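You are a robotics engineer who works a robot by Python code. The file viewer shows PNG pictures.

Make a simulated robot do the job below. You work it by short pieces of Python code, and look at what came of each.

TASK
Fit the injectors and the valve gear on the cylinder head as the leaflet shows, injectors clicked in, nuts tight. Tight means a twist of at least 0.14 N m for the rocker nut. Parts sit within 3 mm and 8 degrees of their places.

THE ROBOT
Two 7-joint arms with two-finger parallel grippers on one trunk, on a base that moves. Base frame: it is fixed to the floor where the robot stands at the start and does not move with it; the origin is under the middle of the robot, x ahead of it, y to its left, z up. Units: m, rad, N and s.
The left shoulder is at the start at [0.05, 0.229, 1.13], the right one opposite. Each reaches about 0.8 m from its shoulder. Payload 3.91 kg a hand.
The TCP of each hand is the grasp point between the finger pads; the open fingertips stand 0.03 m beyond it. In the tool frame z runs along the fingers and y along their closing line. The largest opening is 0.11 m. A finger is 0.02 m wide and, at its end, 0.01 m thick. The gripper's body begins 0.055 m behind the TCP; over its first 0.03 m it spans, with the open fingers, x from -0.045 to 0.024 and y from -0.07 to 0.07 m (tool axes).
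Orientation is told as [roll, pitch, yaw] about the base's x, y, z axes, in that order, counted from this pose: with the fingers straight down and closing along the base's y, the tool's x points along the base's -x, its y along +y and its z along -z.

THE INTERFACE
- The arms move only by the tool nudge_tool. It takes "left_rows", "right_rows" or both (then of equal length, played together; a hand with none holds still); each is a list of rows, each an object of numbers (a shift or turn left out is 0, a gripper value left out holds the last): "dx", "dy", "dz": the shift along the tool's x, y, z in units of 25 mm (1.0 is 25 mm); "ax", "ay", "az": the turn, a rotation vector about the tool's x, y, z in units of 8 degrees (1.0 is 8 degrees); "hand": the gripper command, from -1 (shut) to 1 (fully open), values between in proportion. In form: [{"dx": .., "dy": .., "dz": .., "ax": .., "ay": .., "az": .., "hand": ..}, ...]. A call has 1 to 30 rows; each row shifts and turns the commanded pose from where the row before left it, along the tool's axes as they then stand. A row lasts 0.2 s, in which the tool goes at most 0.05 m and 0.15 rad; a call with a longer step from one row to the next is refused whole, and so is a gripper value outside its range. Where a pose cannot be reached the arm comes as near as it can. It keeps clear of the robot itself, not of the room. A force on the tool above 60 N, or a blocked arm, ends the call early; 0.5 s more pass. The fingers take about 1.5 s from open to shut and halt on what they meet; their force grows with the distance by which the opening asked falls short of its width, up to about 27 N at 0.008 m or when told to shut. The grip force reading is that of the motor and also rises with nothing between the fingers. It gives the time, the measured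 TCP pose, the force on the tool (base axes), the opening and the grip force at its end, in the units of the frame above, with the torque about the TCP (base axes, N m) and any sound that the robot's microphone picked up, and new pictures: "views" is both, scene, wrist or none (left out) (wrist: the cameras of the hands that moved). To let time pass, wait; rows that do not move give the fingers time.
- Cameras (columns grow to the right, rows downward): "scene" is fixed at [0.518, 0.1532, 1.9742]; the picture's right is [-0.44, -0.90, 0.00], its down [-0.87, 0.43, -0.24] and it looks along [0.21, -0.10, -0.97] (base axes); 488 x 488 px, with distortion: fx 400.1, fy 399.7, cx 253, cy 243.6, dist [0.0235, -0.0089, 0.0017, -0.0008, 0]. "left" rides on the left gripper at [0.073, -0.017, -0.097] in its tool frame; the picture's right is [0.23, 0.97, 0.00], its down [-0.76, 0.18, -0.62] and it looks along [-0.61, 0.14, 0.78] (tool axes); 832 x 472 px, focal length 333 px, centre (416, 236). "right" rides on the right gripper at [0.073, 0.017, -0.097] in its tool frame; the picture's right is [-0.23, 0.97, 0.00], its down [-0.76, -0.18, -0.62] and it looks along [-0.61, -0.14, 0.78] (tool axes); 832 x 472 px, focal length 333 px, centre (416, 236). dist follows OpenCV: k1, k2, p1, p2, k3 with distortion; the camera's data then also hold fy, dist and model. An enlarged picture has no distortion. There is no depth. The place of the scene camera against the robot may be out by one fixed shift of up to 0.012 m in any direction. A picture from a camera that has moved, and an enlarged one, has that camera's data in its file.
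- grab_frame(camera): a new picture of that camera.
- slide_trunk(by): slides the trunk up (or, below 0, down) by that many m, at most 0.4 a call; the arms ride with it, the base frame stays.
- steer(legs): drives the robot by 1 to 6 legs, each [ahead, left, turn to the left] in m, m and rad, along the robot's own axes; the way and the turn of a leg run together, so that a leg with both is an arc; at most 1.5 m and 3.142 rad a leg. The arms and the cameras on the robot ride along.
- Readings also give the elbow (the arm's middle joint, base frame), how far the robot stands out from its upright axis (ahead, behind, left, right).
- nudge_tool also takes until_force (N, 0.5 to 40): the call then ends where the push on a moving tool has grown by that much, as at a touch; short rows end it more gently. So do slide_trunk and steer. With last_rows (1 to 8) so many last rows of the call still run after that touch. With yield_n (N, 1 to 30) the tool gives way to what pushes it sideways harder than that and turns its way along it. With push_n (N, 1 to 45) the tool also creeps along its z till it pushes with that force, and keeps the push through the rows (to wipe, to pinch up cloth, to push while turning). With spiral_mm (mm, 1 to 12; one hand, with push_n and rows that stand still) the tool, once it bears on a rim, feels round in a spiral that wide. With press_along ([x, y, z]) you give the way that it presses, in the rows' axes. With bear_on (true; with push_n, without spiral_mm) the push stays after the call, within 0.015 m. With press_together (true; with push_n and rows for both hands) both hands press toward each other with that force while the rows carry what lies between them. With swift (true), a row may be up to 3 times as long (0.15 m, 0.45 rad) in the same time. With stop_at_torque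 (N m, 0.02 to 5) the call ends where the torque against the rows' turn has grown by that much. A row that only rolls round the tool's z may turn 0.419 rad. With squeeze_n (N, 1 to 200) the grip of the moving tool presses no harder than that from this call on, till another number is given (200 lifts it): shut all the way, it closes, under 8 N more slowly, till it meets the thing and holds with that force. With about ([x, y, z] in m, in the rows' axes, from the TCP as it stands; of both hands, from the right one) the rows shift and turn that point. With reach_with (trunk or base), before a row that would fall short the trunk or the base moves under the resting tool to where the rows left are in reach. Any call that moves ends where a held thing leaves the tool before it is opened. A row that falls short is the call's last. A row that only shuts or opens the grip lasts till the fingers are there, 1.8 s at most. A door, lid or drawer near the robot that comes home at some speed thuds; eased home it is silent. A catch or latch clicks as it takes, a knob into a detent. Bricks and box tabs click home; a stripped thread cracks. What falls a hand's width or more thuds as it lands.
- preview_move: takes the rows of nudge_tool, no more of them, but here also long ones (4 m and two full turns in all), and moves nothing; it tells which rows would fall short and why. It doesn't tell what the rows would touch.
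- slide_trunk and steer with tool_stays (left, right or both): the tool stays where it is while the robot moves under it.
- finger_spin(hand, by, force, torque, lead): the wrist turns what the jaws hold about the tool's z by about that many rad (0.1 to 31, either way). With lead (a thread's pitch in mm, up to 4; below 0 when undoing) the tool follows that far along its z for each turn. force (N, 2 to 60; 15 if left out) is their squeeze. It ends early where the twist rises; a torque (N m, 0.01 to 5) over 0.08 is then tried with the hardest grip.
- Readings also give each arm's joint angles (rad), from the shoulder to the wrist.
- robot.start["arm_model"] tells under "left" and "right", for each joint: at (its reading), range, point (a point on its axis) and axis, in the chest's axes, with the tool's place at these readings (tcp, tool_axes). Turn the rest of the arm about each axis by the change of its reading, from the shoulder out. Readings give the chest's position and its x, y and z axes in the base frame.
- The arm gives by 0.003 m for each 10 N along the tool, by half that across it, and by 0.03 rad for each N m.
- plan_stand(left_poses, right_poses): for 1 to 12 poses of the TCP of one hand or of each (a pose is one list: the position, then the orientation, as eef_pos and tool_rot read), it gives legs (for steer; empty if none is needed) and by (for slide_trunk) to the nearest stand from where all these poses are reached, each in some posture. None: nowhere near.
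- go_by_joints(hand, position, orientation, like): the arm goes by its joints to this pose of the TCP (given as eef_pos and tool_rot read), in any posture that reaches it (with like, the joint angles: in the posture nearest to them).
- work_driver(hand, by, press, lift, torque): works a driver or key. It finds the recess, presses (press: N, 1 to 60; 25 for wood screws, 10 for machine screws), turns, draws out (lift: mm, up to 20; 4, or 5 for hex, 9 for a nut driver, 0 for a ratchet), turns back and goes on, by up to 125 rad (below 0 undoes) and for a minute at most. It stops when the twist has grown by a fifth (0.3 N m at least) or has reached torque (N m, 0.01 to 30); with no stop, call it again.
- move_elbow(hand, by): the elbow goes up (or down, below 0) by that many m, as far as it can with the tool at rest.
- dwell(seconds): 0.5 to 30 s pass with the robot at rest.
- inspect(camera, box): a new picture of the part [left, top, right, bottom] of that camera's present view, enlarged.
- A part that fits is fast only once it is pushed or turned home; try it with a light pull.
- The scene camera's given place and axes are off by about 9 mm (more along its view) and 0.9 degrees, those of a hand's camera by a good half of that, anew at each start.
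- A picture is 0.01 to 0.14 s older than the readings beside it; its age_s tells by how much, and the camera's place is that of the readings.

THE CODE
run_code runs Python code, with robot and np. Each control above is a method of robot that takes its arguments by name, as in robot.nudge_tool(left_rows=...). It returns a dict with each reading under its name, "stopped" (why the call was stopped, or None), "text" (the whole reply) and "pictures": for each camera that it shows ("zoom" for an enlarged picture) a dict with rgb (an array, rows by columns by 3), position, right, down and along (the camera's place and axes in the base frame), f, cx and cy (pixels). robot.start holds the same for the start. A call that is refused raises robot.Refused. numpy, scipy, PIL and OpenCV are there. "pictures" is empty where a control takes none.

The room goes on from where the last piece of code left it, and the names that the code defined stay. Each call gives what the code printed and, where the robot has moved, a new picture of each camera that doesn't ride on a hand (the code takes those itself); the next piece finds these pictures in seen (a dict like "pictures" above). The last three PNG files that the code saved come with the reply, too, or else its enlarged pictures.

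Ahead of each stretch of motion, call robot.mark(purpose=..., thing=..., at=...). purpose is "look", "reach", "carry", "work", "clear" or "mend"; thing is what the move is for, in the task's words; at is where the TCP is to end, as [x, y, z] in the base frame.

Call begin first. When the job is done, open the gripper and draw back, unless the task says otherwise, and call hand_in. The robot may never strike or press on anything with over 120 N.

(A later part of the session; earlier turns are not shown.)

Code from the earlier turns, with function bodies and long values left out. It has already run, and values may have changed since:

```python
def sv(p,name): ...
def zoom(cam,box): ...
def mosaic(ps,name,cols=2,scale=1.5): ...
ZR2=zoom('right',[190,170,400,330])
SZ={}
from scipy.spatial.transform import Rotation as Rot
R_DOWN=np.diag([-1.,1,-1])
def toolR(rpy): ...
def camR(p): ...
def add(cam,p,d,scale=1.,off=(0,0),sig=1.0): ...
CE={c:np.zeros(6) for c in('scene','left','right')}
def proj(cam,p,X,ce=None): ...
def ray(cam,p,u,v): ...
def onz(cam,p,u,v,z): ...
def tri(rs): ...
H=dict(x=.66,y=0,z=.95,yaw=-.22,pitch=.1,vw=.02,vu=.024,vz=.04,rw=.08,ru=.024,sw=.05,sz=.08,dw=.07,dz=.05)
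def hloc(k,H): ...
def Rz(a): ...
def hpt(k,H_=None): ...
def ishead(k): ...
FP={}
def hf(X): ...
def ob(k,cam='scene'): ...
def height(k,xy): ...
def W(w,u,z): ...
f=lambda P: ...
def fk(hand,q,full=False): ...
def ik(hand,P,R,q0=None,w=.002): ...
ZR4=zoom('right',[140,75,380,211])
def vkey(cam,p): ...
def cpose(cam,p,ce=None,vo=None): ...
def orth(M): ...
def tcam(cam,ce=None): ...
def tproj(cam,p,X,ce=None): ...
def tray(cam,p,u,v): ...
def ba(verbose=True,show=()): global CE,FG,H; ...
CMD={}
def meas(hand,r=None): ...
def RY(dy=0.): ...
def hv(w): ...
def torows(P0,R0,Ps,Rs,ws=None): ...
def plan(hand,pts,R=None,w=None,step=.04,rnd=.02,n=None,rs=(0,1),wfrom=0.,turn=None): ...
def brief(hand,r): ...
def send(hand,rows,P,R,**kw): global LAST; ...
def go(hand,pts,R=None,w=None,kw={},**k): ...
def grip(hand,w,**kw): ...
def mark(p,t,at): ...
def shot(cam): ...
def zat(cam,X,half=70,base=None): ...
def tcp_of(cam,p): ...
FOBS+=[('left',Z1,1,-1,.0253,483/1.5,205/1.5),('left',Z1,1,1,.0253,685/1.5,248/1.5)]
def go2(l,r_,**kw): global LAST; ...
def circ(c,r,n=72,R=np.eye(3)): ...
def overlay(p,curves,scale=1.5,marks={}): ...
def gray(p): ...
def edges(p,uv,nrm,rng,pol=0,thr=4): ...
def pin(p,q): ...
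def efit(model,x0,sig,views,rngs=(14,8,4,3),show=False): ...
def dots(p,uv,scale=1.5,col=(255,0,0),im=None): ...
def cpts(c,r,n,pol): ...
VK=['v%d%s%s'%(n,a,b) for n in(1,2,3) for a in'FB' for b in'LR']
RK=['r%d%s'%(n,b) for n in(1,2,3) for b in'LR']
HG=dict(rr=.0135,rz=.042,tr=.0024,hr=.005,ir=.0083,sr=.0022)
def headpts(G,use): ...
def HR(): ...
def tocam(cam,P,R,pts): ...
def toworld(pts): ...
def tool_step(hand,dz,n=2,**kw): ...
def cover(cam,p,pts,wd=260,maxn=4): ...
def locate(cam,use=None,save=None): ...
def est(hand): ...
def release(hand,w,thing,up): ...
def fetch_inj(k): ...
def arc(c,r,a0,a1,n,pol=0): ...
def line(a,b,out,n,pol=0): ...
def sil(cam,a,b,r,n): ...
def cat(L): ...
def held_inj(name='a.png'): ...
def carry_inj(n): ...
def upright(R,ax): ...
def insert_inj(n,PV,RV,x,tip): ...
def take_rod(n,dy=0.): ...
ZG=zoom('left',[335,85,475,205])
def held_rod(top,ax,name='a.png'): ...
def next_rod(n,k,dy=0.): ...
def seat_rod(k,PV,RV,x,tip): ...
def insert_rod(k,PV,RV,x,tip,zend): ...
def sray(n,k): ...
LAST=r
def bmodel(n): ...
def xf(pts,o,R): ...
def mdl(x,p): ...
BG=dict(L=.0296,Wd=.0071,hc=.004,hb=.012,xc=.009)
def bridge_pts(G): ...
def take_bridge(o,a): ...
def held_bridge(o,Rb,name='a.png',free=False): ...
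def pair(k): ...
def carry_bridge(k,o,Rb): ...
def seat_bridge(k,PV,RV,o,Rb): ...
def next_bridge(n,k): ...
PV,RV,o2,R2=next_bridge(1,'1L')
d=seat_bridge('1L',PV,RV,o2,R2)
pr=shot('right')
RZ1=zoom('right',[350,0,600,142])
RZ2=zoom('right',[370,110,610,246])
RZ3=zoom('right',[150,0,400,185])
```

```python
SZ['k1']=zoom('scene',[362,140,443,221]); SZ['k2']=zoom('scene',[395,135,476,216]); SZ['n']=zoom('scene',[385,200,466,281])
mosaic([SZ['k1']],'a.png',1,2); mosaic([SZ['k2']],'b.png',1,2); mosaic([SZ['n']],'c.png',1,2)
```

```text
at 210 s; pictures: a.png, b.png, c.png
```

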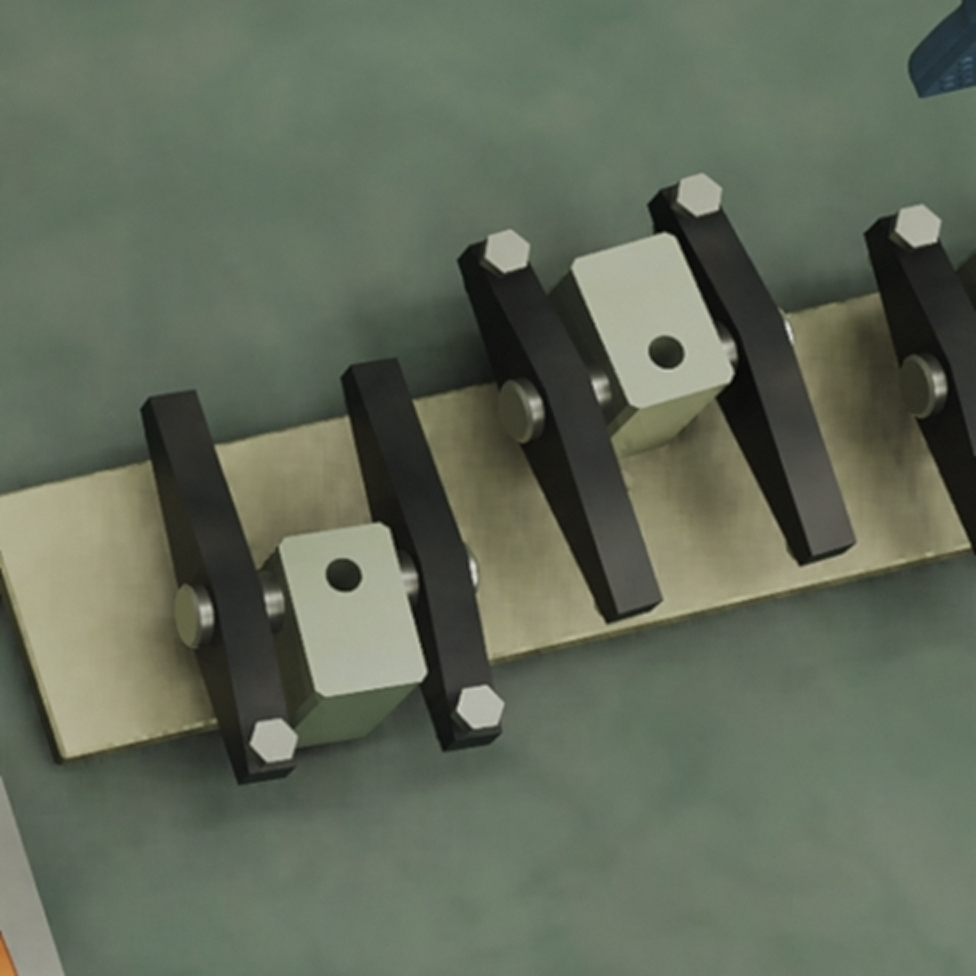

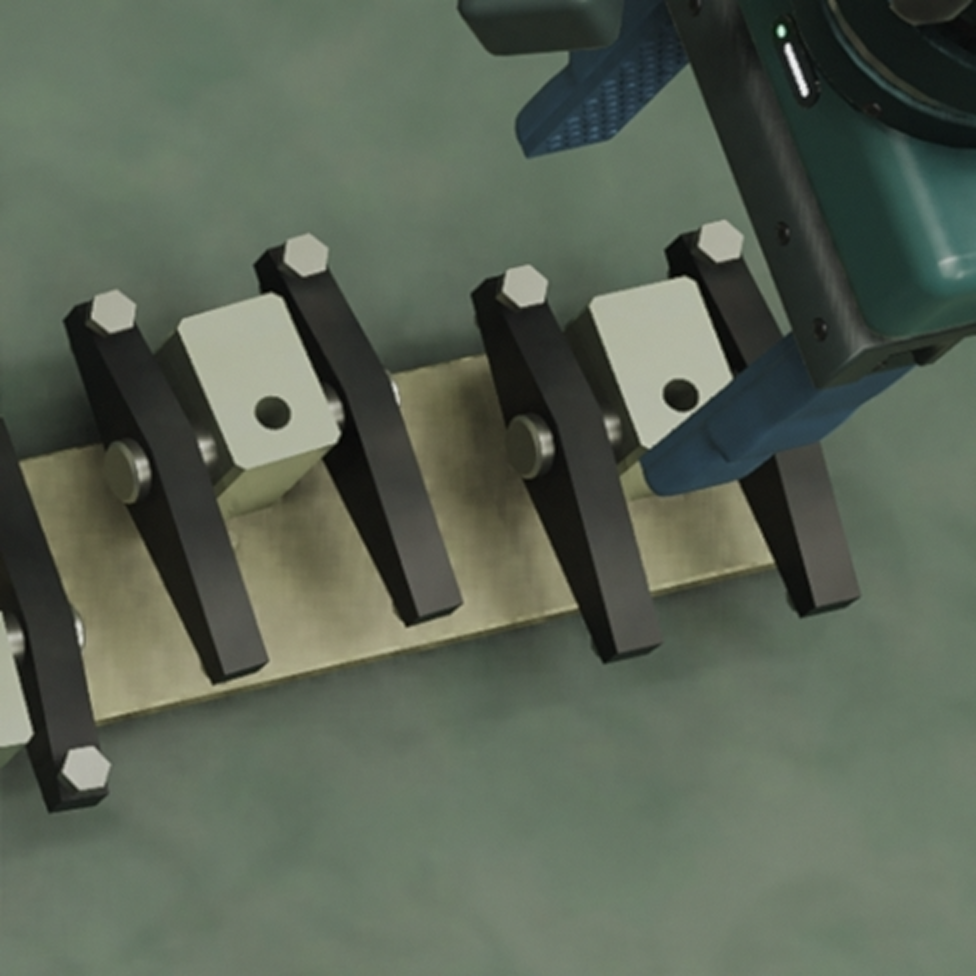

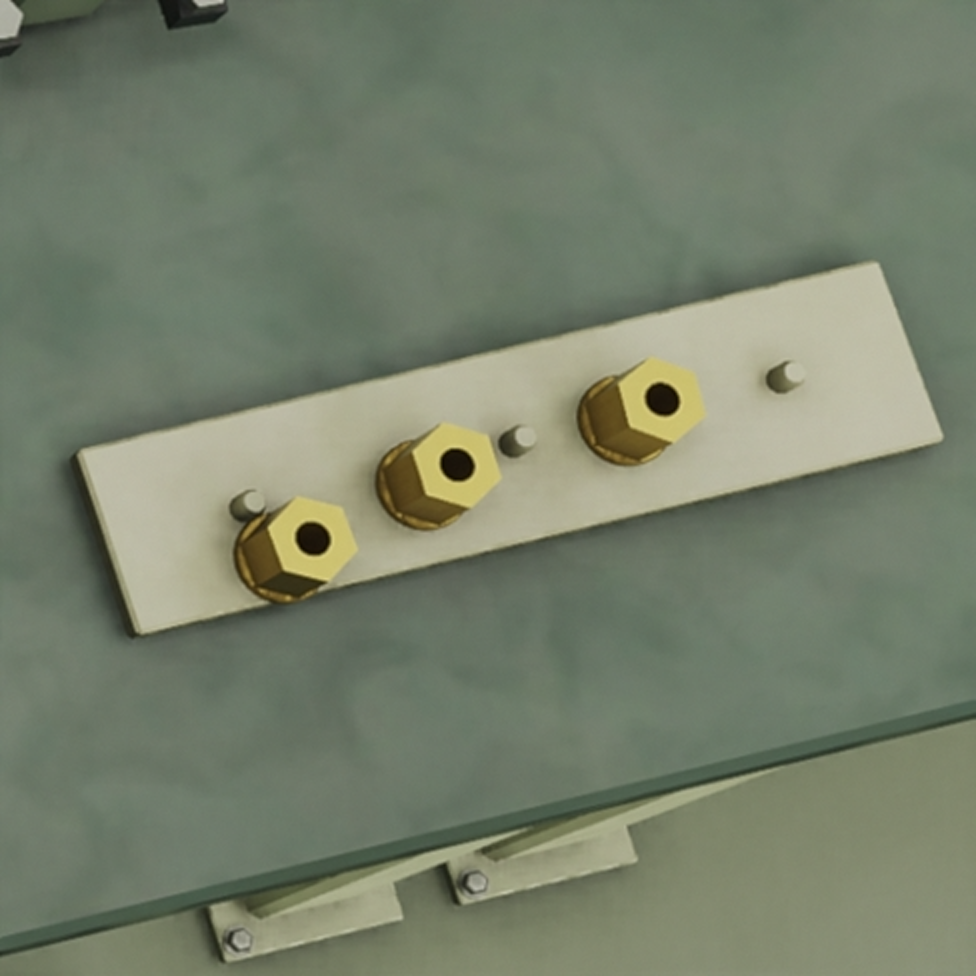

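```python
add('scene',SZ['k1'],dict(K1h=(344,575),K1L=(273.5,741),K1R=(480,707),K2h=(666,352),K2L=(506,251.5),K2R=(699,194.5),K3L=(918,226.5)),2,sig=.6)
add('scene',SZ['k2'],dict(K3h=(681,395),K3R=(720,241.5)),2,sig=.6)
add('scene',SZ['n'],dict(N1=(313,539),N2=(457.5,465),N3=(662,399),Q2=(524,435),Q3=(793,371)),2,sig=.6)
add('right',ZR4,dict(K1h=(755,828),K2h=(529,1000),K3h=(223,1011),K1R=(627,711),K1L=(798,681),K2L=(660,1072),K3R=(232,1117),K3L=(364,1087)),1.25,(0,590))
add('right',RZ1,dict(K2h=(595,322),K2R=(863,414),K2L=(828,36)),1.5)
add('right',RZ2,dict(K3h=(481,1098),K3R=(699,1166)),1.5,(0,708))
add('right',ZR2,dict(K1h=(797,1227),K2h=(596,1288),K1R=(728,1153),K1L=(854,1158),N1=(695,856),Q3=(356,869)),1.5,(0,708))
add('right',RZ3,dict(N1=(163,24),N2=(338,240),N3=(497,486),Q2=(459,343),Q3=(611,617)),1.5)
H0=dict(H); CE0={k:v.copy() for k,v in CE.items()}
ba(show=['K','N','Q']); print({k:round(H[k]-H0[k],4) for k in H})
zt=np.mean([FP['K%dh'%n][2] for n in(1,2,3)])
for nm,pts in dict(K2=[(510,240),(772,154),(788,164),(807,343),(796,362),(548,438),(533,429),(498,260)]).items():
    print([np.round(hf(onz('right',RZ1,u/1.5,v/1.5,zt))-hf(FP['K2h']),4) for u,v in pts])
# nut outline
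for u,v in[(453,495),(457,454),(501,443),(545,480),(540,521),(497,529)]: print(np.round(hf(onz('right',RZ3,u/1.5,v/1.5,FP['N3'][2]))-hf(FP['N3']),4))
# arm tips and ridge
for nm,a,b in(('arm front tip',(SZ['k2'],(222,677)),(RZ1,(161,204))),('arm front tip in',(SZ['k2'],(268,662)),(RZ1,(188,288))),('arm R tip',(SZ['k2'],(461,604)),(RZ1,(290,611)))):
    print(nm,hf(tri([ray('scene',a[0],a[1][0]/2,a[1][1]/2),ray('right',b[0],b[1][0]/1.5,b[1][1]/1.5)]))-hf(FP['K2h']))
```

```text
x=0.6908(0.0004) y=-0.0950(0.0003) z=0.8638(0.0018) yaw=-0.2138(0.0009) pitch=0.1198(0.0001) vw=0.0220(0.0001) vu=0.0260(0.0001) vz=0.0530(0.0003) rw=0.0899(0.0002) ru=0.0260(0.0001) sw=0.0518(0.0001) sz=0.0973(0.0003) dw=0.0719(0.0001) dz=0.0543(0.0003)
{'scene': array([ 0.0019, -0.0034,  0.0264, -0.0076, -0.0032, -0.0048]), 'left': array([ 0.0069, -0.0002,  0.0026,  0.0086, -0.006 ,  0.0031]), 'right': array([-0.0004,  0.0033,  0.0097, -0.0061,  0.0038,  0.0033])}
sd [0.0002 0.001  0.0014 0.0015 0.0012 0.001  0.0003 0.001  0.0014 0.0016 0.0013 0.0011]
rms 0.4962642465747729 FG [0.0099 0.0011 0.0274] [0.0001 0.0002 0.0016]
finger res [ 0.1  0.4 -0.1  1.4 -0.5 -0.3 -0.4  0.3 -0.3 -0.3  0.2 -0.3 -0.  -0.5  0.   0.  -0.2  0.1  0.1  0.1  0.3 -2.1 -0.6  0.5  0.1  0.1]
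K1L [ 0.7119 -0.3706  0.8285] [ 0.0792 -0.2648 -0.0353]
K1R [ 0.6976 -0.4208  0.828 ] [ 0.0758 -0.3169 -0.0358]
K1h [ 0.7411 -0.4059  0.8331] [ 0.1151 -0.2931 -0.0307]
K2L [ 0.7987 -0.4888  0.8281] [ 0.1891 -0.3619 -0.0357]
K2R [ 0.7903 -0.5379  0.8319] [ 0.1913 -0.4117 -0.0319]
K2h [ 0.7571 -0.5076  0.8332] [ 0.1524 -0.3891 -0.0306]
K3L [ 0.7594 -0.5844  0.8293] [ 0.171  -0.4637 -0.0345]
K3R [ 0.7486 -0.6353  0.8292] [ 0.1712 -0.5157 -0.0346]
K3h [ 0.717  -0.6022  0.8321] [ 0.1333 -0.49   -0.0318]
N1 [ 0.5667 -0.3795  0.813 ] [-0.0609 -0.3044 -0.0508]
N2 [ 0.5672 -0.4204  0.8131] [-0.0517 -0.3442 -0.0507]
N3 [ 0.5597 -0.4736  0.8135] [-0.0478 -0.3978 -0.0503]
Q2 [ 0.5669 -0.4463  0.7991] [-0.0465 -0.3696 -0.0647]
Q3 [ 0.552  -0.5145  0.7983] [-0.0466 -0.4394 -0.0655]
{'x': np.float64(-0.0), 'y': np.float64(0.0001), 'z': np.float64(0.0001), 'yaw': np.float64(0.0001), 'pitch': np.float64(-0.0001), 'vw': np.float64(-0.0), 'vu': np.float64(0.0), 'vz': np.float64(0.0), 'rw': np.float64(-0.0001), 'ru': np.float64(-0.0), 'sw': np.float64(-0.0), 'sz': np.float64(-0.0), 'dw': np.float64(-0.0), 'dz': np.float64(-0.0)}
[array([-0.0105,  0.0135, -0.0004]), array([ 0.0272,  0.0156, -0.0004]), array([ 0.0293,  0.0139, -0.0004]), array([ 0.0308, -0.0102, -0.0004]), array([ 0.029 , -0.0125, -0.0004]), array([-0.0091, -0.0147, -0.0004]), array([-0.0112, -0.0129, -0.0004]), array([-0.0126,  0.0113, -0.0004])]
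[-0.011   0.0005  0.    ]
[-0.0047  0.0088  0.    ]
[0.0063 0.0087 0.    ]
[ 0.0115 -0.0012  0.    ]
[ 0.0053 -0.0097  0.    ]
[-0.0055 -0.0092  0.    ]
arm front tip [-0.0597  0.0277 -0.0136]
arm front tip in [-0.0589  0.016  -0.0124]
arm R tip [-0.0556 -0.0359 -0.0127]
at 210 s; pictures: none, as the robot has not moved
```

```python
c_,d_=tray('left',ZG if False else dict(f=1279*832/1248*0+ZG['f'],cx=ZG['cx'],cy=ZG['cy']),253/1.5,692/1.5); print('finger step',c_+d_*(.009-c_[0])/d_[0])
KY={1:np.pi+np.arctan2(-(hf(FP['K1L'])-hf(FP['K1R']))[0],(hf(FP['K1L'])-hf(FP['K1R']))[1]),2:np.radians(3.0),3:np.radians(.2)}; print(np.degrees(list(KY.values())))
KT=H['z']-.031
def kmodel(n):
    o=FP['K%dh'%n].copy(); o[2]=KT; return o,Rz(H['yaw']+KY[n])
release('left',.072,'valve bridge',.06)
c=hf(CMD['left'][0]); o,Rk=kmodel(2); T=o+Rk@[.009,0,.006]
CMD['right']=tcp_of('right',RZ1)
mark('reach','rocker',T)
r=go2(dict(pts=[W(c[0],c[1]+.003,.135),W(-.02,.42,.17)],rnd=.03),dict(pts=[T+[0,0,.085],T+[0,0,.042]],R=RY(-np.pi/2+KY[2]),w=.058,rnd=.03,rs=(0,.7)))
p=shot('right'); sv(p,'a.png'); RZ4=zoom('right',[260,50,560,220]); mosaic([RZ4],'b.png',1,1.5); print(proj('right',RZ4,o)*1.5)
mosaic([zoom('scene',[228,185,378,285])],'c.png',1,2)
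```

```text
finger step [ 0.009  -0.0213 -0.0003]
[176.2957   3.       0.2   ]
t 210.4 left hf [-0.0002  0.1439  0.0752] err mm [-0.3  0.8 -1.8] rot [-0.001 -0.001 -0.004] F [0.1, -0.4, -0.5] M [0.02, -0.01, 0.0] w 0.0717 0.0 stop None
   >> left joints allow a turn about the tool's z of: [2.793, -3.142]
t 213.0 left hf [-0.0185  0.4228  0.1699] err mm [ 1.5  2.8 -0.1] rot [-0.002 -0.001 -0.004] F [-0.3, 0.1, -0.2] M [-0.03, 0.02, 0.0] w 0.0717 0.0 stop None
   >> left joints allow a turn about the tool's z of: [1.92, -4.014]
   >> right joints allow a turn about the tool's z of: [4.363, -1.571]
t 213.0 right hf [ 0.1627 -0.3893  0.0154] err mm [ 1.3 -0.7 -1.6] rot [ 0.003  0.001 -0.005] F [-0.3, 1.0, 0.1] M [-0.01, -0.02, -0.01] w 0.0581 0.1 stop None
   >> left joints allow a turn about the tool's z of: [1.92, -4.014]
   >> right joints allow a turn about the tool's z of: [4.363, -1.571]
[566.3941 458.4431]
at 213 s; pictures: scene, a.png, b.png, c.png
```

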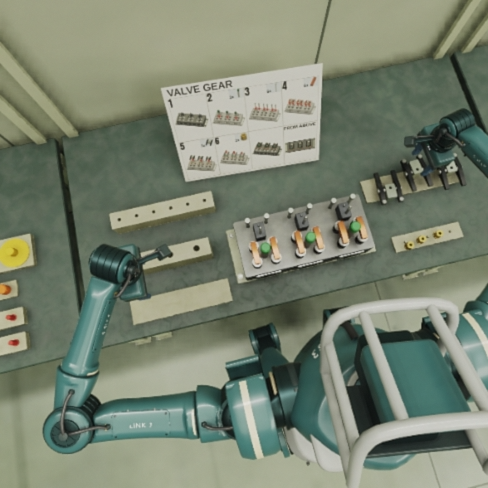

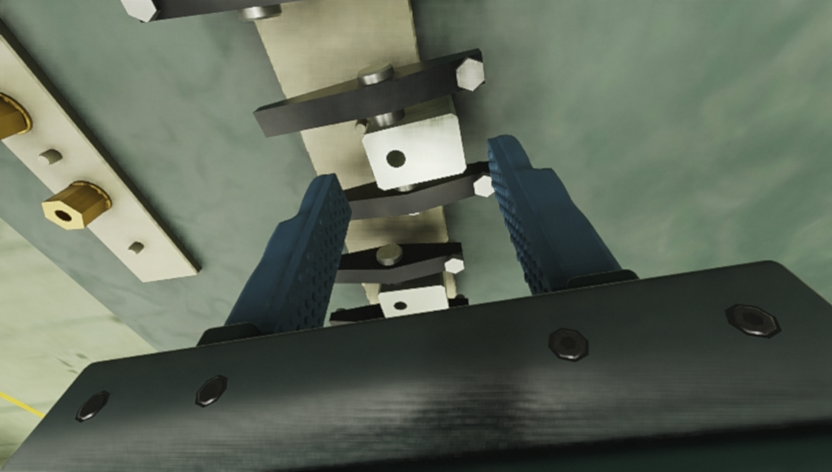

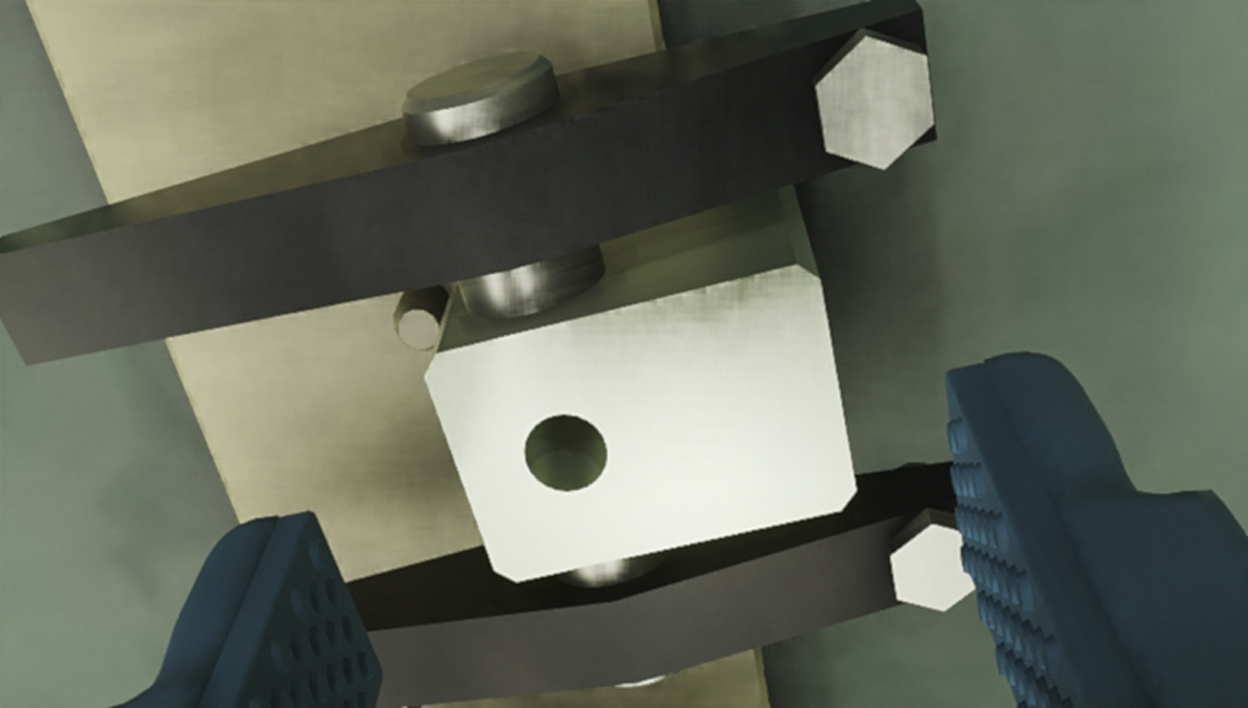

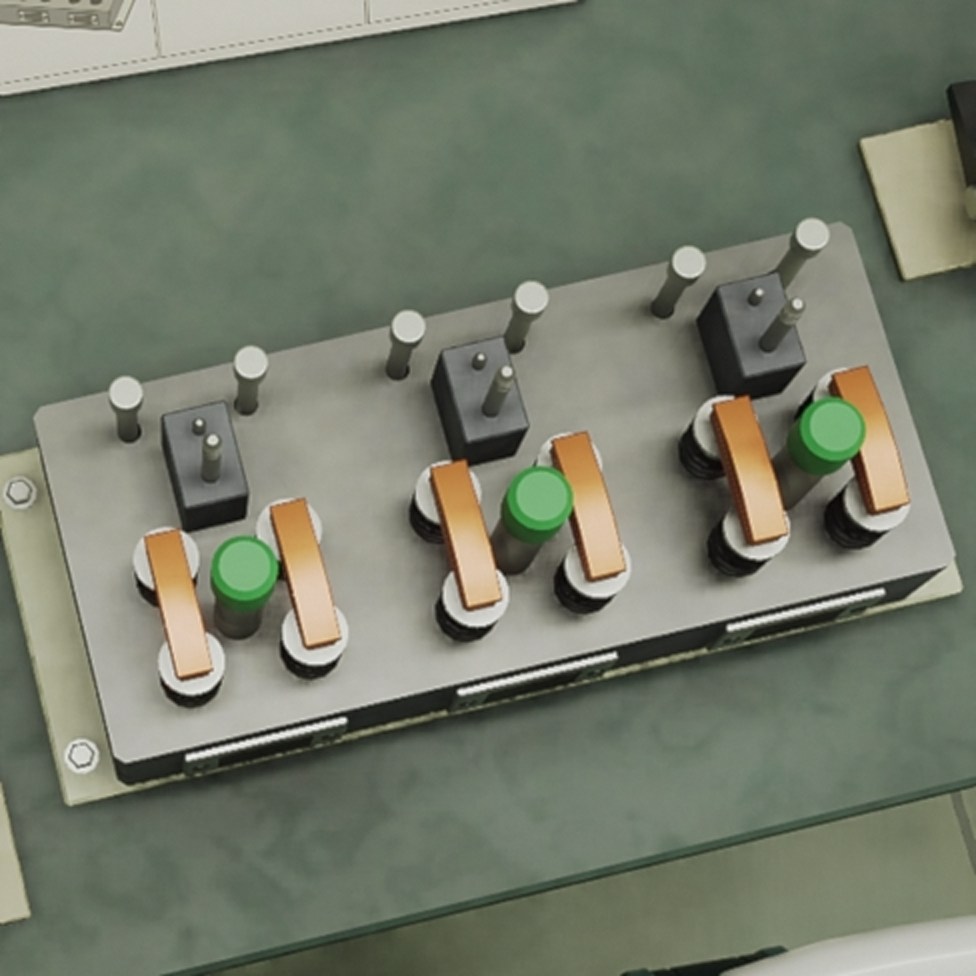

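```python
add('right',RZ4,dict(K2h=(566,453),K2L=(875,100),K2R=(936,567)),1.5)
FOBS+=[('right',RZ4,1,-1,.0581,314/1.5,511/1.5),('right',RZ4,-1,-1,.0581,383/1.5,673/1.5),('right',RZ4,1,1,.0581,946/1.5,370/1.5)]
ba(show=['K2'])
KG=dict(x0=-.012,x1=.030,y=.014,r=.0044); KK=list(KG)
def rocker_pts(G):
    x0,x1,y,r=[G[k] for k in KK]
    return cat([line([x0+.003,s*y,0],[x1-.003,s*y,0],[0,s,0],20,-1) for s in(1,-1)]+[line([x,-y+.003,0],[x,y-.003,0],[s,0,0],14,-1) for x,s in((x0,-1),(x1,1))]+[cpts([0,0,0],r,28,1)])
KT=np.mean([FP['K%dh'%n][2] for n in(1,2,3)]); print(KT-H['z'])
PE,RE=tcp_of('right',RZ4); o,Rk=kmodel(2)
def mdl(x,p): return tocam('right',PE,RE,xf(rocker_pts(dict(zip(KK,x[4:]))),o+x[:3],Rz(x[3])@Rk))
x,sd,nn,_=efit(mdl,np.r_[0,0,0,0,[KG[k] for k in KK]],[.001,.001,.0005,.02,.0003,.0003,.0003,.0003],[RZ4],rngs=(10,6,4,3,2)); print(x,sd,nn)
mosaic([dict(rgb=dots(RZ4,pin(RZ4,mdl(x,RZ4)[0]),1.25))],'a.png',1,1)
```

```text
x=0.6909(0.0003) y=-0.0950(0.0002) z=0.8637(0.0017) yaw=-0.2137(0.0009) pitch=0.1198(0.0001) vw=0.0220(0.0001) vu=0.0260(0.0001) vz=0.0530(0.0003) rw=0.0898(0.0001) ru=0.0260(0.0001) sw=0.0518(0.0001) sz=0.0972(0.0003) dw=0.0718(0.0001) dz=0.0543(0.0003)
{'scene': array([ 0.0021, -0.004 ,  0.0268, -0.0081, -0.0034, -0.005 ]), 'left': array([ 0.0068, -0.0001,  0.0028,  0.0089, -0.0058,  0.0031]), 'right': array([-0.0004,  0.0034,  0.0099, -0.0057,  0.004 ,  0.0033])}
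sd [0.0002 0.001  0.0014 0.0014 0.0012 0.001  0.0002 0.001  0.0013 0.0015 0.0013 0.0011]
rms 0.5062562078808943 FG [0.0098 0.001  0.0273] [0.0001 0.0002 0.0016]
finger res [ 0.   0.4 -0.1  1.2 -0.6 -0.2 -0.3  0.2 -0.2 -0.3  0.1 -0.5  0.  -0.5  0.1 -0.2 -0.1  0.2 -0.1  0.1  0.2 -2.2 -0.3  0.6 -0.1  0.1 -0.6 -0.4  0.1  0.6  0.2
 -0.1]
K2L [ 0.7986 -0.4879  0.8287] [ 0.1886 -0.3612 -0.035 ]
K2R [ 0.7904 -0.5374  0.8321] [ 0.191  -0.4113 -0.0316]
K2h [ 0.7572 -0.5073  0.8332] [ 0.1523 -0.3889 -0.0305]
-0.030941175363179085
[-0.0001 -0.0004  0.0001  0.0068 -0.012   0.03    0.0141  0.0045] [0.0001 0.0002 0.0005 0.0026 0.0001 0.0001 0.0001 0.    ] (96, 96)
at 213 s; pictures: a.png
```

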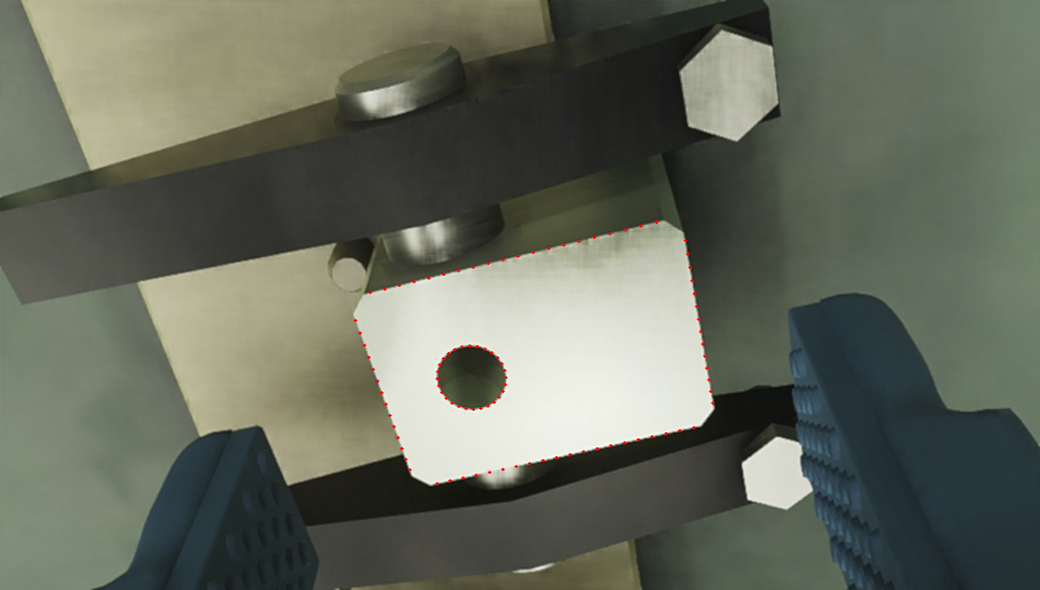

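```python
KG.update(y=.0141,r=.0045)
def take_rocker(o,Rk,flip=False):
    Rt=Rk@Rz(np.pi/2 if flip else -np.pi/2)@R_DOWN; T=o+Rk@[.009,0,.004]
    rows,P,R=plan('right',[T+[0,0,.028],T],Rt,step=.02,rnd=.005,rs=(0,.5))
    send('right',rows+[dict(hand=-1)],P,R)
    P,R=est('right'); return R.T@(o-P),R.T@Rk
def held_rocker(o,Rk,name='a.png'):
    v=zoom('right',[310,140,540,270])
    def mdl(x,p): return tocam('right',np.zeros(3),np.eye(3),xf(rocker_pts(KG),o+x[:3],Rot.from_rotvec(x[3:6]).as_matrix()@Rk))
    x,sd,nn,_=efit(mdl,np.zeros(6),[.0015,.001,.0007,.004,.004,.02],[v],rngs=(14,8,5,3,2))
    mosaic([dict(rgb=dots(v,pin(v,mdl(x,v)[0]),1.25))],name,1,1); print('held rocker',o+x[:3],'dx',x,'sd',sd,nn)
    return o+x[:3],Rot.from_rotvec(x[3:6]).as_matrix()@Rk
CMD['right']=(PE,orth(RE+CMD['right'][1]))
ok_,Rk_=take_rocker(o+x[:3],Rz(x[3])@Rk); print(ok_,Rk_)
ok2,Rk2=held_rocker(ok_,Rk_); sv(shot('right'),'b.png')
```

```text
t 215.5 right hf [ 0.161  -0.3897 -0.0269] err mm [-0.2 -0.8 -0. ] rot [ 0.003 -0.    -0.002] F [0.6, 0.3, 1.0] M [0.02, 0.01, -0.02] w 0.0418 26.4 stop None
   >> right joints allow a turn about the tool's z of: [4.363, -1.571]
[-0.0005 -0.0085  0.0038] [[ 0.0032  1.      0.0033]
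 [ 1.     -0.0032  0.0001]
 [ 0.0001  0.0033 -1.    ]]
held rocker [-0.0003 -0.009   0.0044] dx [ 0.0002 -0.0004  0.0006  0.0001  0.0015  0.0042] sd [0.0001 0.     0.0001 0.0034 0.0027 0.0028] (95, 96)
at 216 s; pictures: scene, a.png, b.png
```

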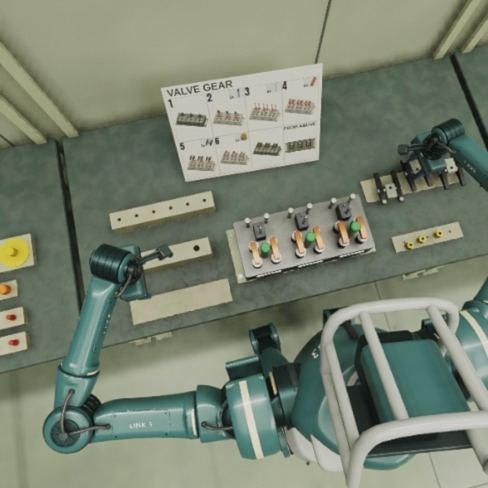

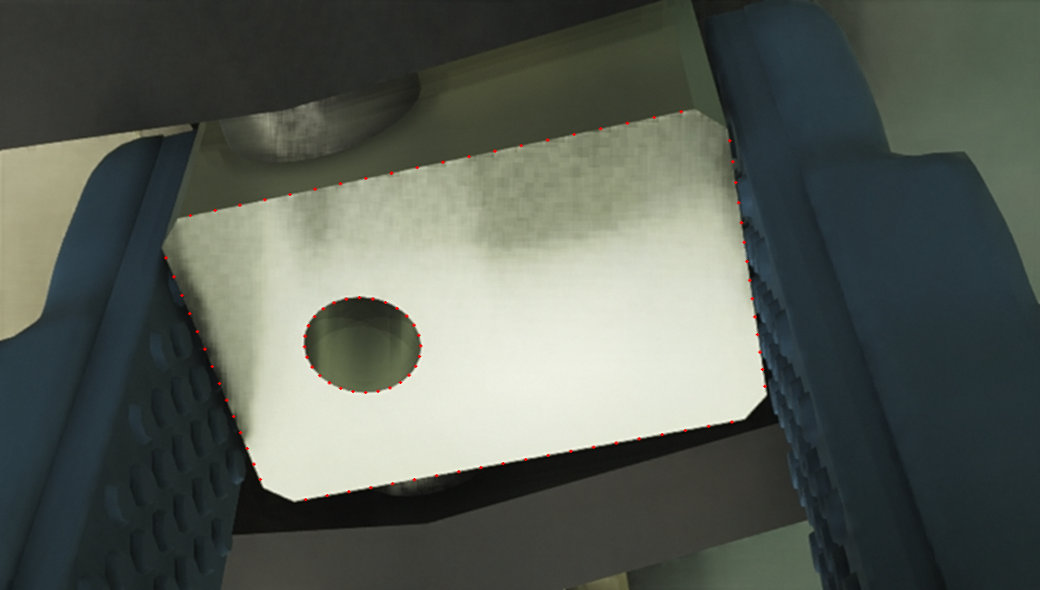

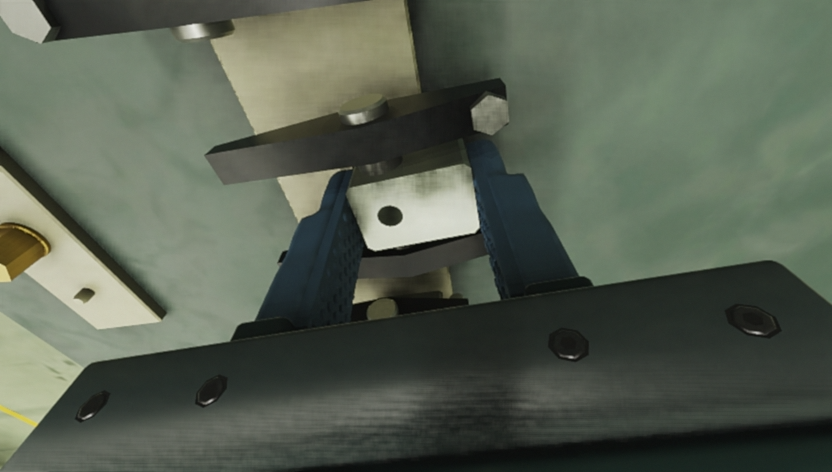

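```python
def carry_rocker(n,o,Rk,turn=None,pts=None,rs=(.2,.8)):
    c=hf(CMD['right'][0]); Rt=Rz(H['yaw'])@Rk.T; s=hpt('s%d'%n); T=s+[0,0,.052]-Rt@o; t=hf(T)
    mark('carry','rocker',T-[0,0,.064])
    go('right',pts or [W(c[0],c[1],.05),W(.09,-.23,.175),W(t[0],t[1],.175),T],Rt,rnd=.025,rs=rs,turn=turn)
carry_rocker(1,ok2,Rk2)
p=shot('right'); sv(p,'b.png'); ok3,Rk3=held_rocker(ok2,Rk2)
for nm,(u,v),z in(('BL',(150,212),SZ['h1']),('LB',(136,232),SZ['h1']),('LF',(283,857),SZ['h1']),('FL',(303,870),SZ['h1']),('BR',(628,110),SZ['h3']),('RB',(648,123),SZ['h3']),('RF',(841,727),SZ['h3']),('FR',(828,747),SZ['h3'])): print(nm,hf(onz('scene',z,u/2,v/2,H['z'])))
```

```text
t 219.9 right hf [0.0624 0.1197 0.1549] err mm [ 1.7 -0.4  1.3] rot [-0.002  0.001  0.003] F [0.3, 0.7, -5.2] M [-0.01, -0.03, 0.0] w 0.0418 27.1 stop None
   >> right joints allow a turn about the tool's z of: [3.665, -2.793]
held rocker [-0.0003 -0.0089  0.0043] dx [ 0.0001  0.     -0.0001  0.0002  0.0018  0.0005] sd [0.0001 0.     0.0001 0.0034 0.0027 0.0028] (96, 96)
BL [0.1096 0.18   0.    ]
LB [0.1056 0.1843 0.    ]
LF [-0.0461  0.1848  0.    ]
FL [-0.0501  0.1811  0.    ]
BR [ 0.1097 -0.1809  0.    ]
RB [ 0.1054 -0.1846  0.    ]
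RF [-0.0464 -0.1846  0.    ]
FR [-0.0502 -0.1803  0.    ]
at 220 s; pictures: scene, b.png, a.png
```

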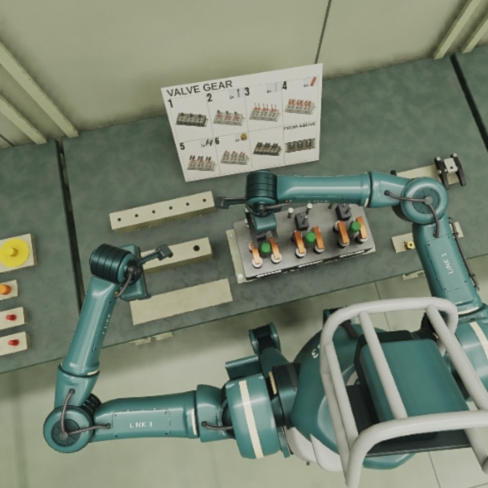

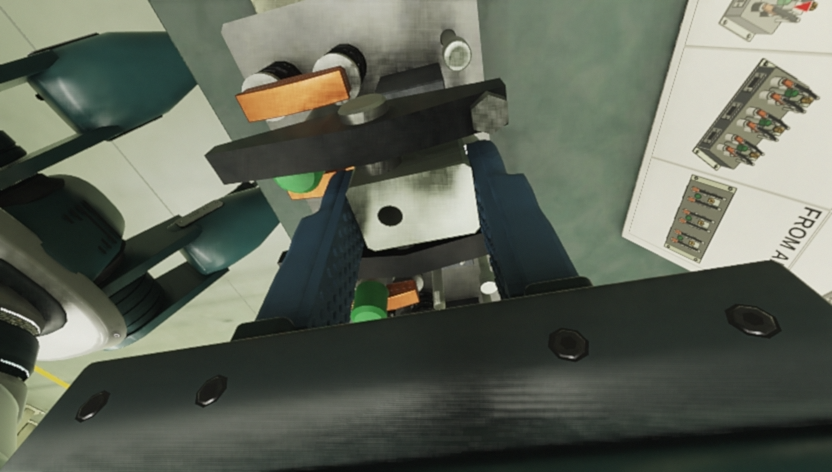

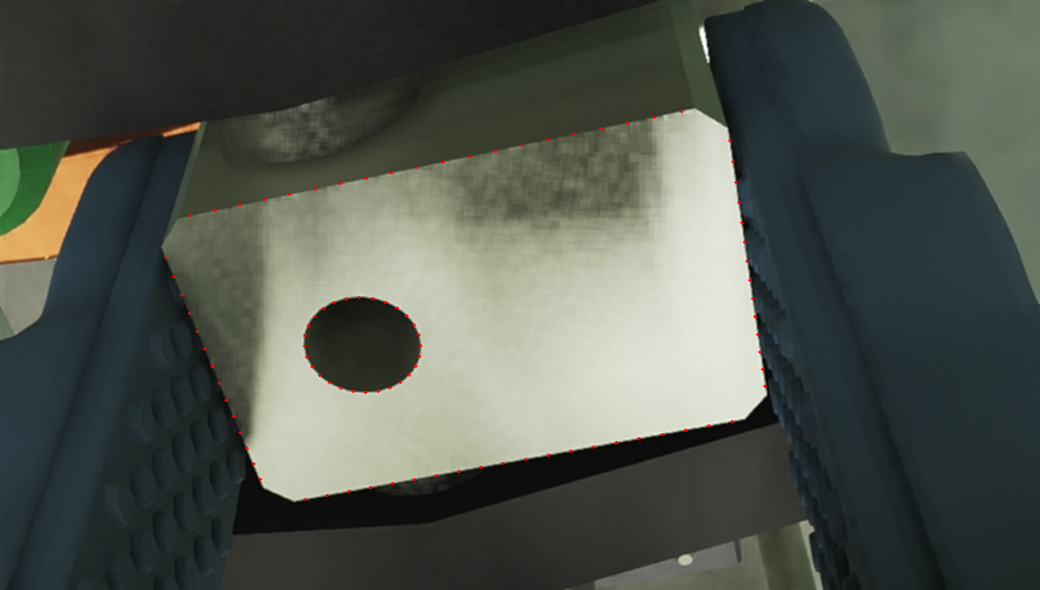

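```python
def head2():
    L=[line([.1098,-.178,0],[.1098,.178,0],[1,0,0],120),line([-.05,-.178,0],[-.05,.178,0],[-1,0,0],120)]
    L+=[line([-.044,s*.1847,0],[.104,s*.1847,0],[0,s,0],60) for s in(1,-1)]
    for k in VK: c=hloc(k,H); L.append(cpts([c[0],c[1],HG['rz']],HG['rr'],36,-1))
    for k in RK: L.append(cpts(hloc(k,H),HG['hr'],12,1))
    for n in(1,2,3):
        u=(2-n)*H['pitch']
        L.append(cpts([0,u,.096],.010,24,0))
        for s in(1,-1):
            B=[a[:96] for a in bridge_pts(BG)]; L.append(xf(B,np.array([0,u+s*H['vu'],H['vz']+.0028]),np.eye(3)))
            L.append(line([.042,u+s*.014,0],[.080,u+s*.014,0],[0,s,0],16,1))
    return cat(L)
def locate2(cam,boxes,save=None,extra=None):
    p=shot(cam); vs=[zoom(cam,b) for b in boxes]
    P0,R0=tcp_of(cam,p); Pm,Rm=meas(cam); P0=(P0+Pm)/2; R0=orth(R0+Rm); pts=toworld(head2() if extra is None else cat([head2(),extra]))
    def mdl(x,p): return tocam(cam,P0+x[:3],Rot.from_rotvec(x[3:6]).as_matrix()@R0,pts)
    x,sd,nn,data=efit(mdl,np.zeros(6),[.001]*3+[.002]*3,vs,rngs=(14,10,6,4,3,2))
    P,R=P0+x[:3],Rot.from_rotvec(x[3:6]).as_matrix()@R0
    print('locate',cam,'hf',hf(P),'vs reading mm',np.round(x[:3]*1000,1),np.round(x[3:],4),'sd',np.round(sd[:3]*1000,2),nn,'tilt',np.round(Rot.from_matrix(R@CMD[cam][1].T).as_rotvec(),4))
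    if save: mosaic([dict(rgb=dots(v,pin(v,mdl(x,v)[0]),1.25)) for v in vs],save,1,1)
    return P,R
BX=[[200,0,420,125],[350,0,570,125]]
PV,RV=locate2('right',BX,'a.png')
bot=PV+RV@(ok3-Rk3[:,2]*.042); print('bore bottom - stud',Rz(-H['yaw'])@(bot-hpt('s1')),'rot',Rot.from_matrix(Rz(-H['yaw'])@RV@Rk3).as_rotvec())
```

```text
locate right hf [0.062  0.1205 0.1541] vs reading mm [1.  0.1 0.1] [0.0033 0.0011 0.0024] sd [0.17 0.13 0.16] (153, 168) tilt [0.0013 0.001  0.0061]
bore bottom - stud [0.0012 0.0005 0.0105] rot [0.0028 0.0015 0.0055]
at 220 s; pictures: a.png
```

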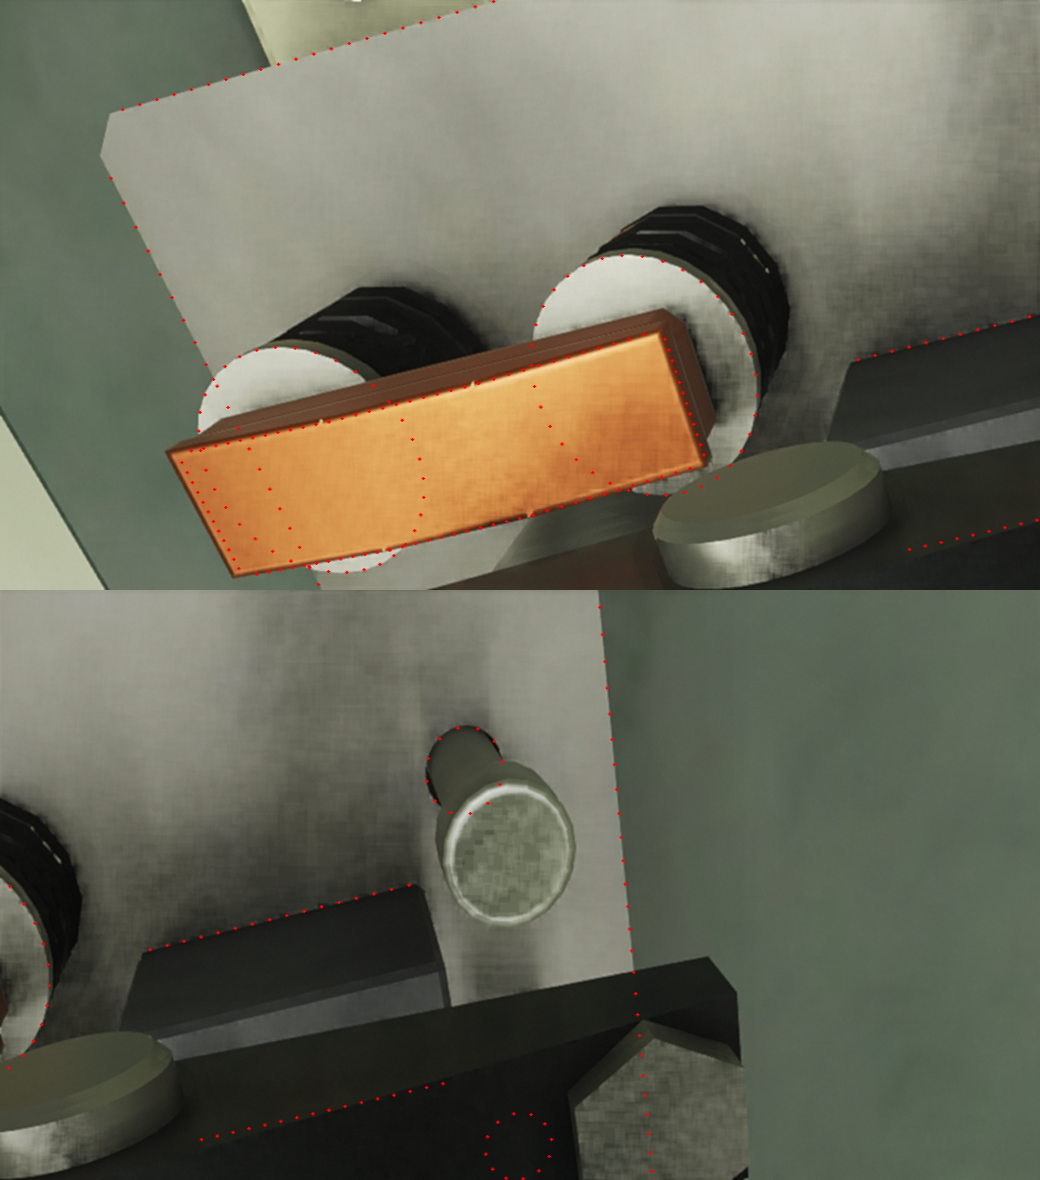

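```python
def seat_rocker(n,PV,RV,o,Rk):
    CMD['right']=(PV,RV); Rt=Rz(H['yaw'])@Rk.T; s=hpt('s%d'%n); b=s-Rt@o; b[2]=H['z']-(Rt@o)[2]
    mark('work','rocker',b+[0,0,.085])
    r=go('right',[b+[0,0,.145],b+[0,0,.080]],Rt,step=.005,rnd=.001,rs=(0,.1),kw=dict(until_force=10))
    P,R=est('right'); print('top of block',hf(P+R@o)-hloc('s%d'%n,H)*[1,1,0],Rot.from_matrix(Rz(-H['yaw'])@R@Rk).as_rotvec())
    CMD['right']=(P,Rt); return hf(P+R@o)[2]
z=seat_rocker(1,PV,RV,ok3,Rk3)
held_rocker(ok3,Rk3); sv(shot('right'),'b.png')
```

```text
t 223.9 right hf [0.0608 0.1194 0.0888] err mm [ 0.  -0.7  4.5] rot [ 0.004 -0.002 -0.004] F [0.7, 0.4, -2.4] M [0.01, 0.0, 0.01] w 0.0418 27.0 stop stopped in row 16 (right hand): the force on the tool changed by as much as was asked; the commanded pose now lies on the row's line, as far along as the tool got
   >> right joints allow a turn about the tool's z of: [3.491, -2.793]
   >> stopped in row 16 (right hand): the force on the tool changed by as much as was asked; the commanded pose now lies on the row's line, as far along as the tool got
top of block [-0.0006  0.0003  0.0847] [ 0.0033  0.0002 -0.0035]
held rocker [-0.0003 -0.0089  0.0043] dx [-0.      0.      0.      0.0002  0.0005 -0.0002] sd [0.0001 0.     0.0001 0.0034 0.0027 0.0029] (82, 85)
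at 224 s; pictures: scene, a.png, b.png
```

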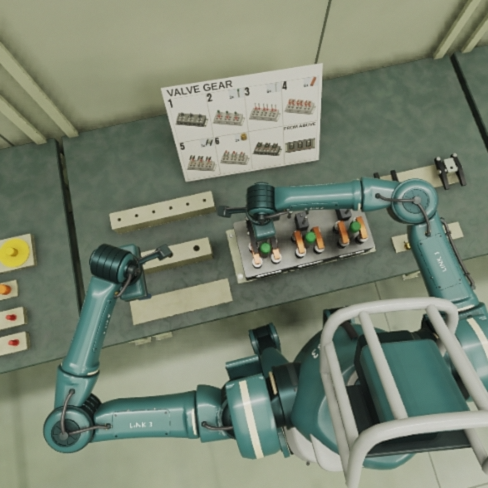

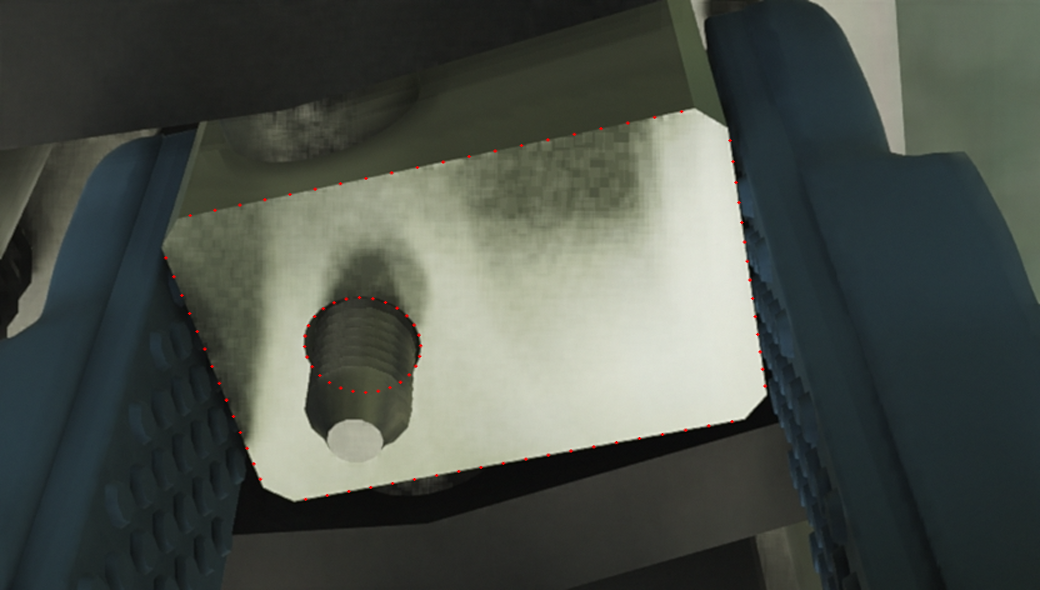

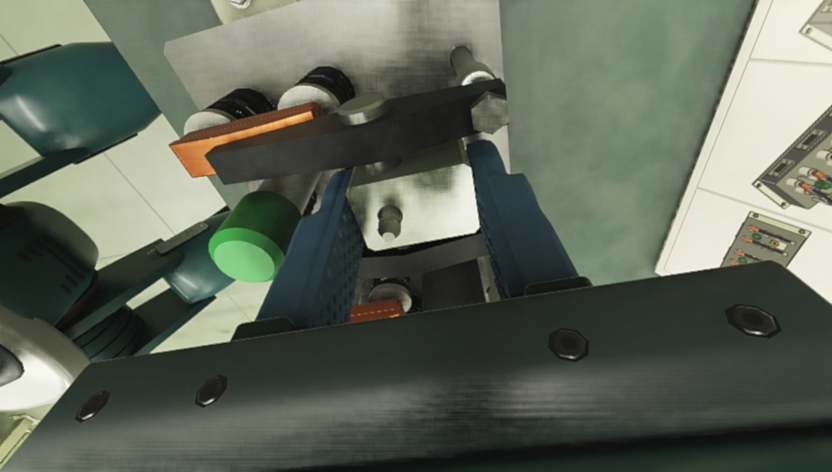

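```python
def next_rocker(k):
    release('right',.052,'rocker',.055)
    c=hf(CMD['right'][0]); o,Rk=kmodel(k); flip=(k==1); T=o+Rk@[.009,0,.004]; t=hf(T)
    Rt=Rk@Rz(np.pi/2 if flip else -np.pi/2)@R_DOWN
    mark('reach','rocker',T)
    go('right',[W(c[0],c[1],.148),W(.08,-.19,.148),W(t[0],t[1],.06),T+[0,0,.042]],Rt,w=.058,wfrom=.5,rnd=.025,rs=(.3,.9))
    PE,RE=est('right'); v=zoom('right',[290,80,540,222])
    def mdl(x,p): return tocam('right',PE,RE,xf(rocker_pts(KG),o+x[:3],Rz(x[3])@Rk))
    x,sd,nn,_=efit(mdl,np.zeros(4),[.001,.001,.0007,.02],[v],rngs=(16,10,6,4,3,2)); print('rocker on tray',x,nn)
    mosaic([dict(rgb=dots(v,pin(v,mdl(x,v)[0]),1.))],'b.png',1,1); assert nn[0]>75
    CMD['right']=(PE,orth(RE+CMD['right'][1]))
    a,b=take_rocker(o+x[:3],Rz(x[3])@Rk,flip); assert .040<LAST['right_width']<.0435
    return held_rocker(a,b)
def check_rocker(n,o,Rk,BX=BX):
    o,Rk=held_rocker(o,Rk,'c.png'); PV,RV=locate2('right',BX,'a.png')
    bot=PV+RV@(o-Rk[:,2]*.042); print('bore bottom - stud',Rz(-H['yaw'])@(bot-hpt('s%d'%n)),'rot',Rot.from_matrix(Rz(-H['yaw'])@RV@Rk).as_rotvec())
    return PV,RV,o,Rk
ok2,Rk2=next_rocker(3)
carry_rocker(2,ok2,Rk2)
PV,RV,ok3,Rk3=check_rocker(2,ok2,Rk2)
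```

```text
t 224.4 right hf [0.061  0.1193 0.089 ] err mm [ 0.8 -1.  -0. ] rot [ 0.004 -0.002 -0.004] F [0.7, -0.5, 0.2] M [0.02, 0.01, 0.0] w 0.0519 0.0 stop None
   >> right joints allow a turn about the tool's z of: [3.491, -2.793]
t 228.9 right hf [ 0.1386 -0.4914  0.0165] err mm [-3.6 -1.8  1.4] rot [ 0.003 -0.005 -0.006] F [0.1, 0.5, -0.1] M [0.0, 0.0, 0.03] w 0.058 0.1 stop None
   >> right joints allow a turn about the tool's z of: [4.538, -1.396]
rocker on tray [-0.0002 -0.0015 -0.0003 -0.0066] (95, 96)
t 231.3 right hf [ 0.1423 -0.4906 -0.0281] err mm [ 0.1  0.6 -0.8] rot [-0.006  0.003 -0.005] F [-0.2, -0.3, -0.5] M [0.02, -0.01, -0.02] w 0.0421 26.8 stop None
   >> right joints allow a turn about the tool's z of: [4.712, -1.396]
held rocker [ 0.0008 -0.009   0.0032] dx [ 0.0017 -0.0002 -0.0001  0.0007  0.001  -0.0016] sd [0.0001 0.     0.0001 0.0034 0.0027 0.0027] (96, 96)
t 235.4 right hf [0.0628 0.0007 0.1497] err mm [ 2.   1.5 -2.7] rot [-0.002 -0.002 -0.005] F [-0.2, -0.1, -5.0] M [-0.01, -0.05, 0.0] w 0.0421 26.7 stop None
   >> right joints allow a turn about the tool's z of: [3.84, -2.618]
held rocker [ 0.0008 -0.009   0.0032] dx [ 0.0001  0.     -0.      0.0006  0.0015  0.0005] sd [0.0001 0.     0.0001 0.0034 0.0027 0.0027] (96, 96)
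locate right hf [0.0624 0.0002 0.15  ] vs reading mm [-0.  -0.4 -0.2] [0.0011 0.0009 0.0021] sd [0.18 0.19 0.14] (136, 148) tilt [-0.0013  0.0005 -0.002 ]
bore bottom - stud [0.0015 0.0011 0.0076] rot [ 0.0002  0.0008 -0.0025]
at 235 s; pictures: scene, b.png, c.png, a.png
```

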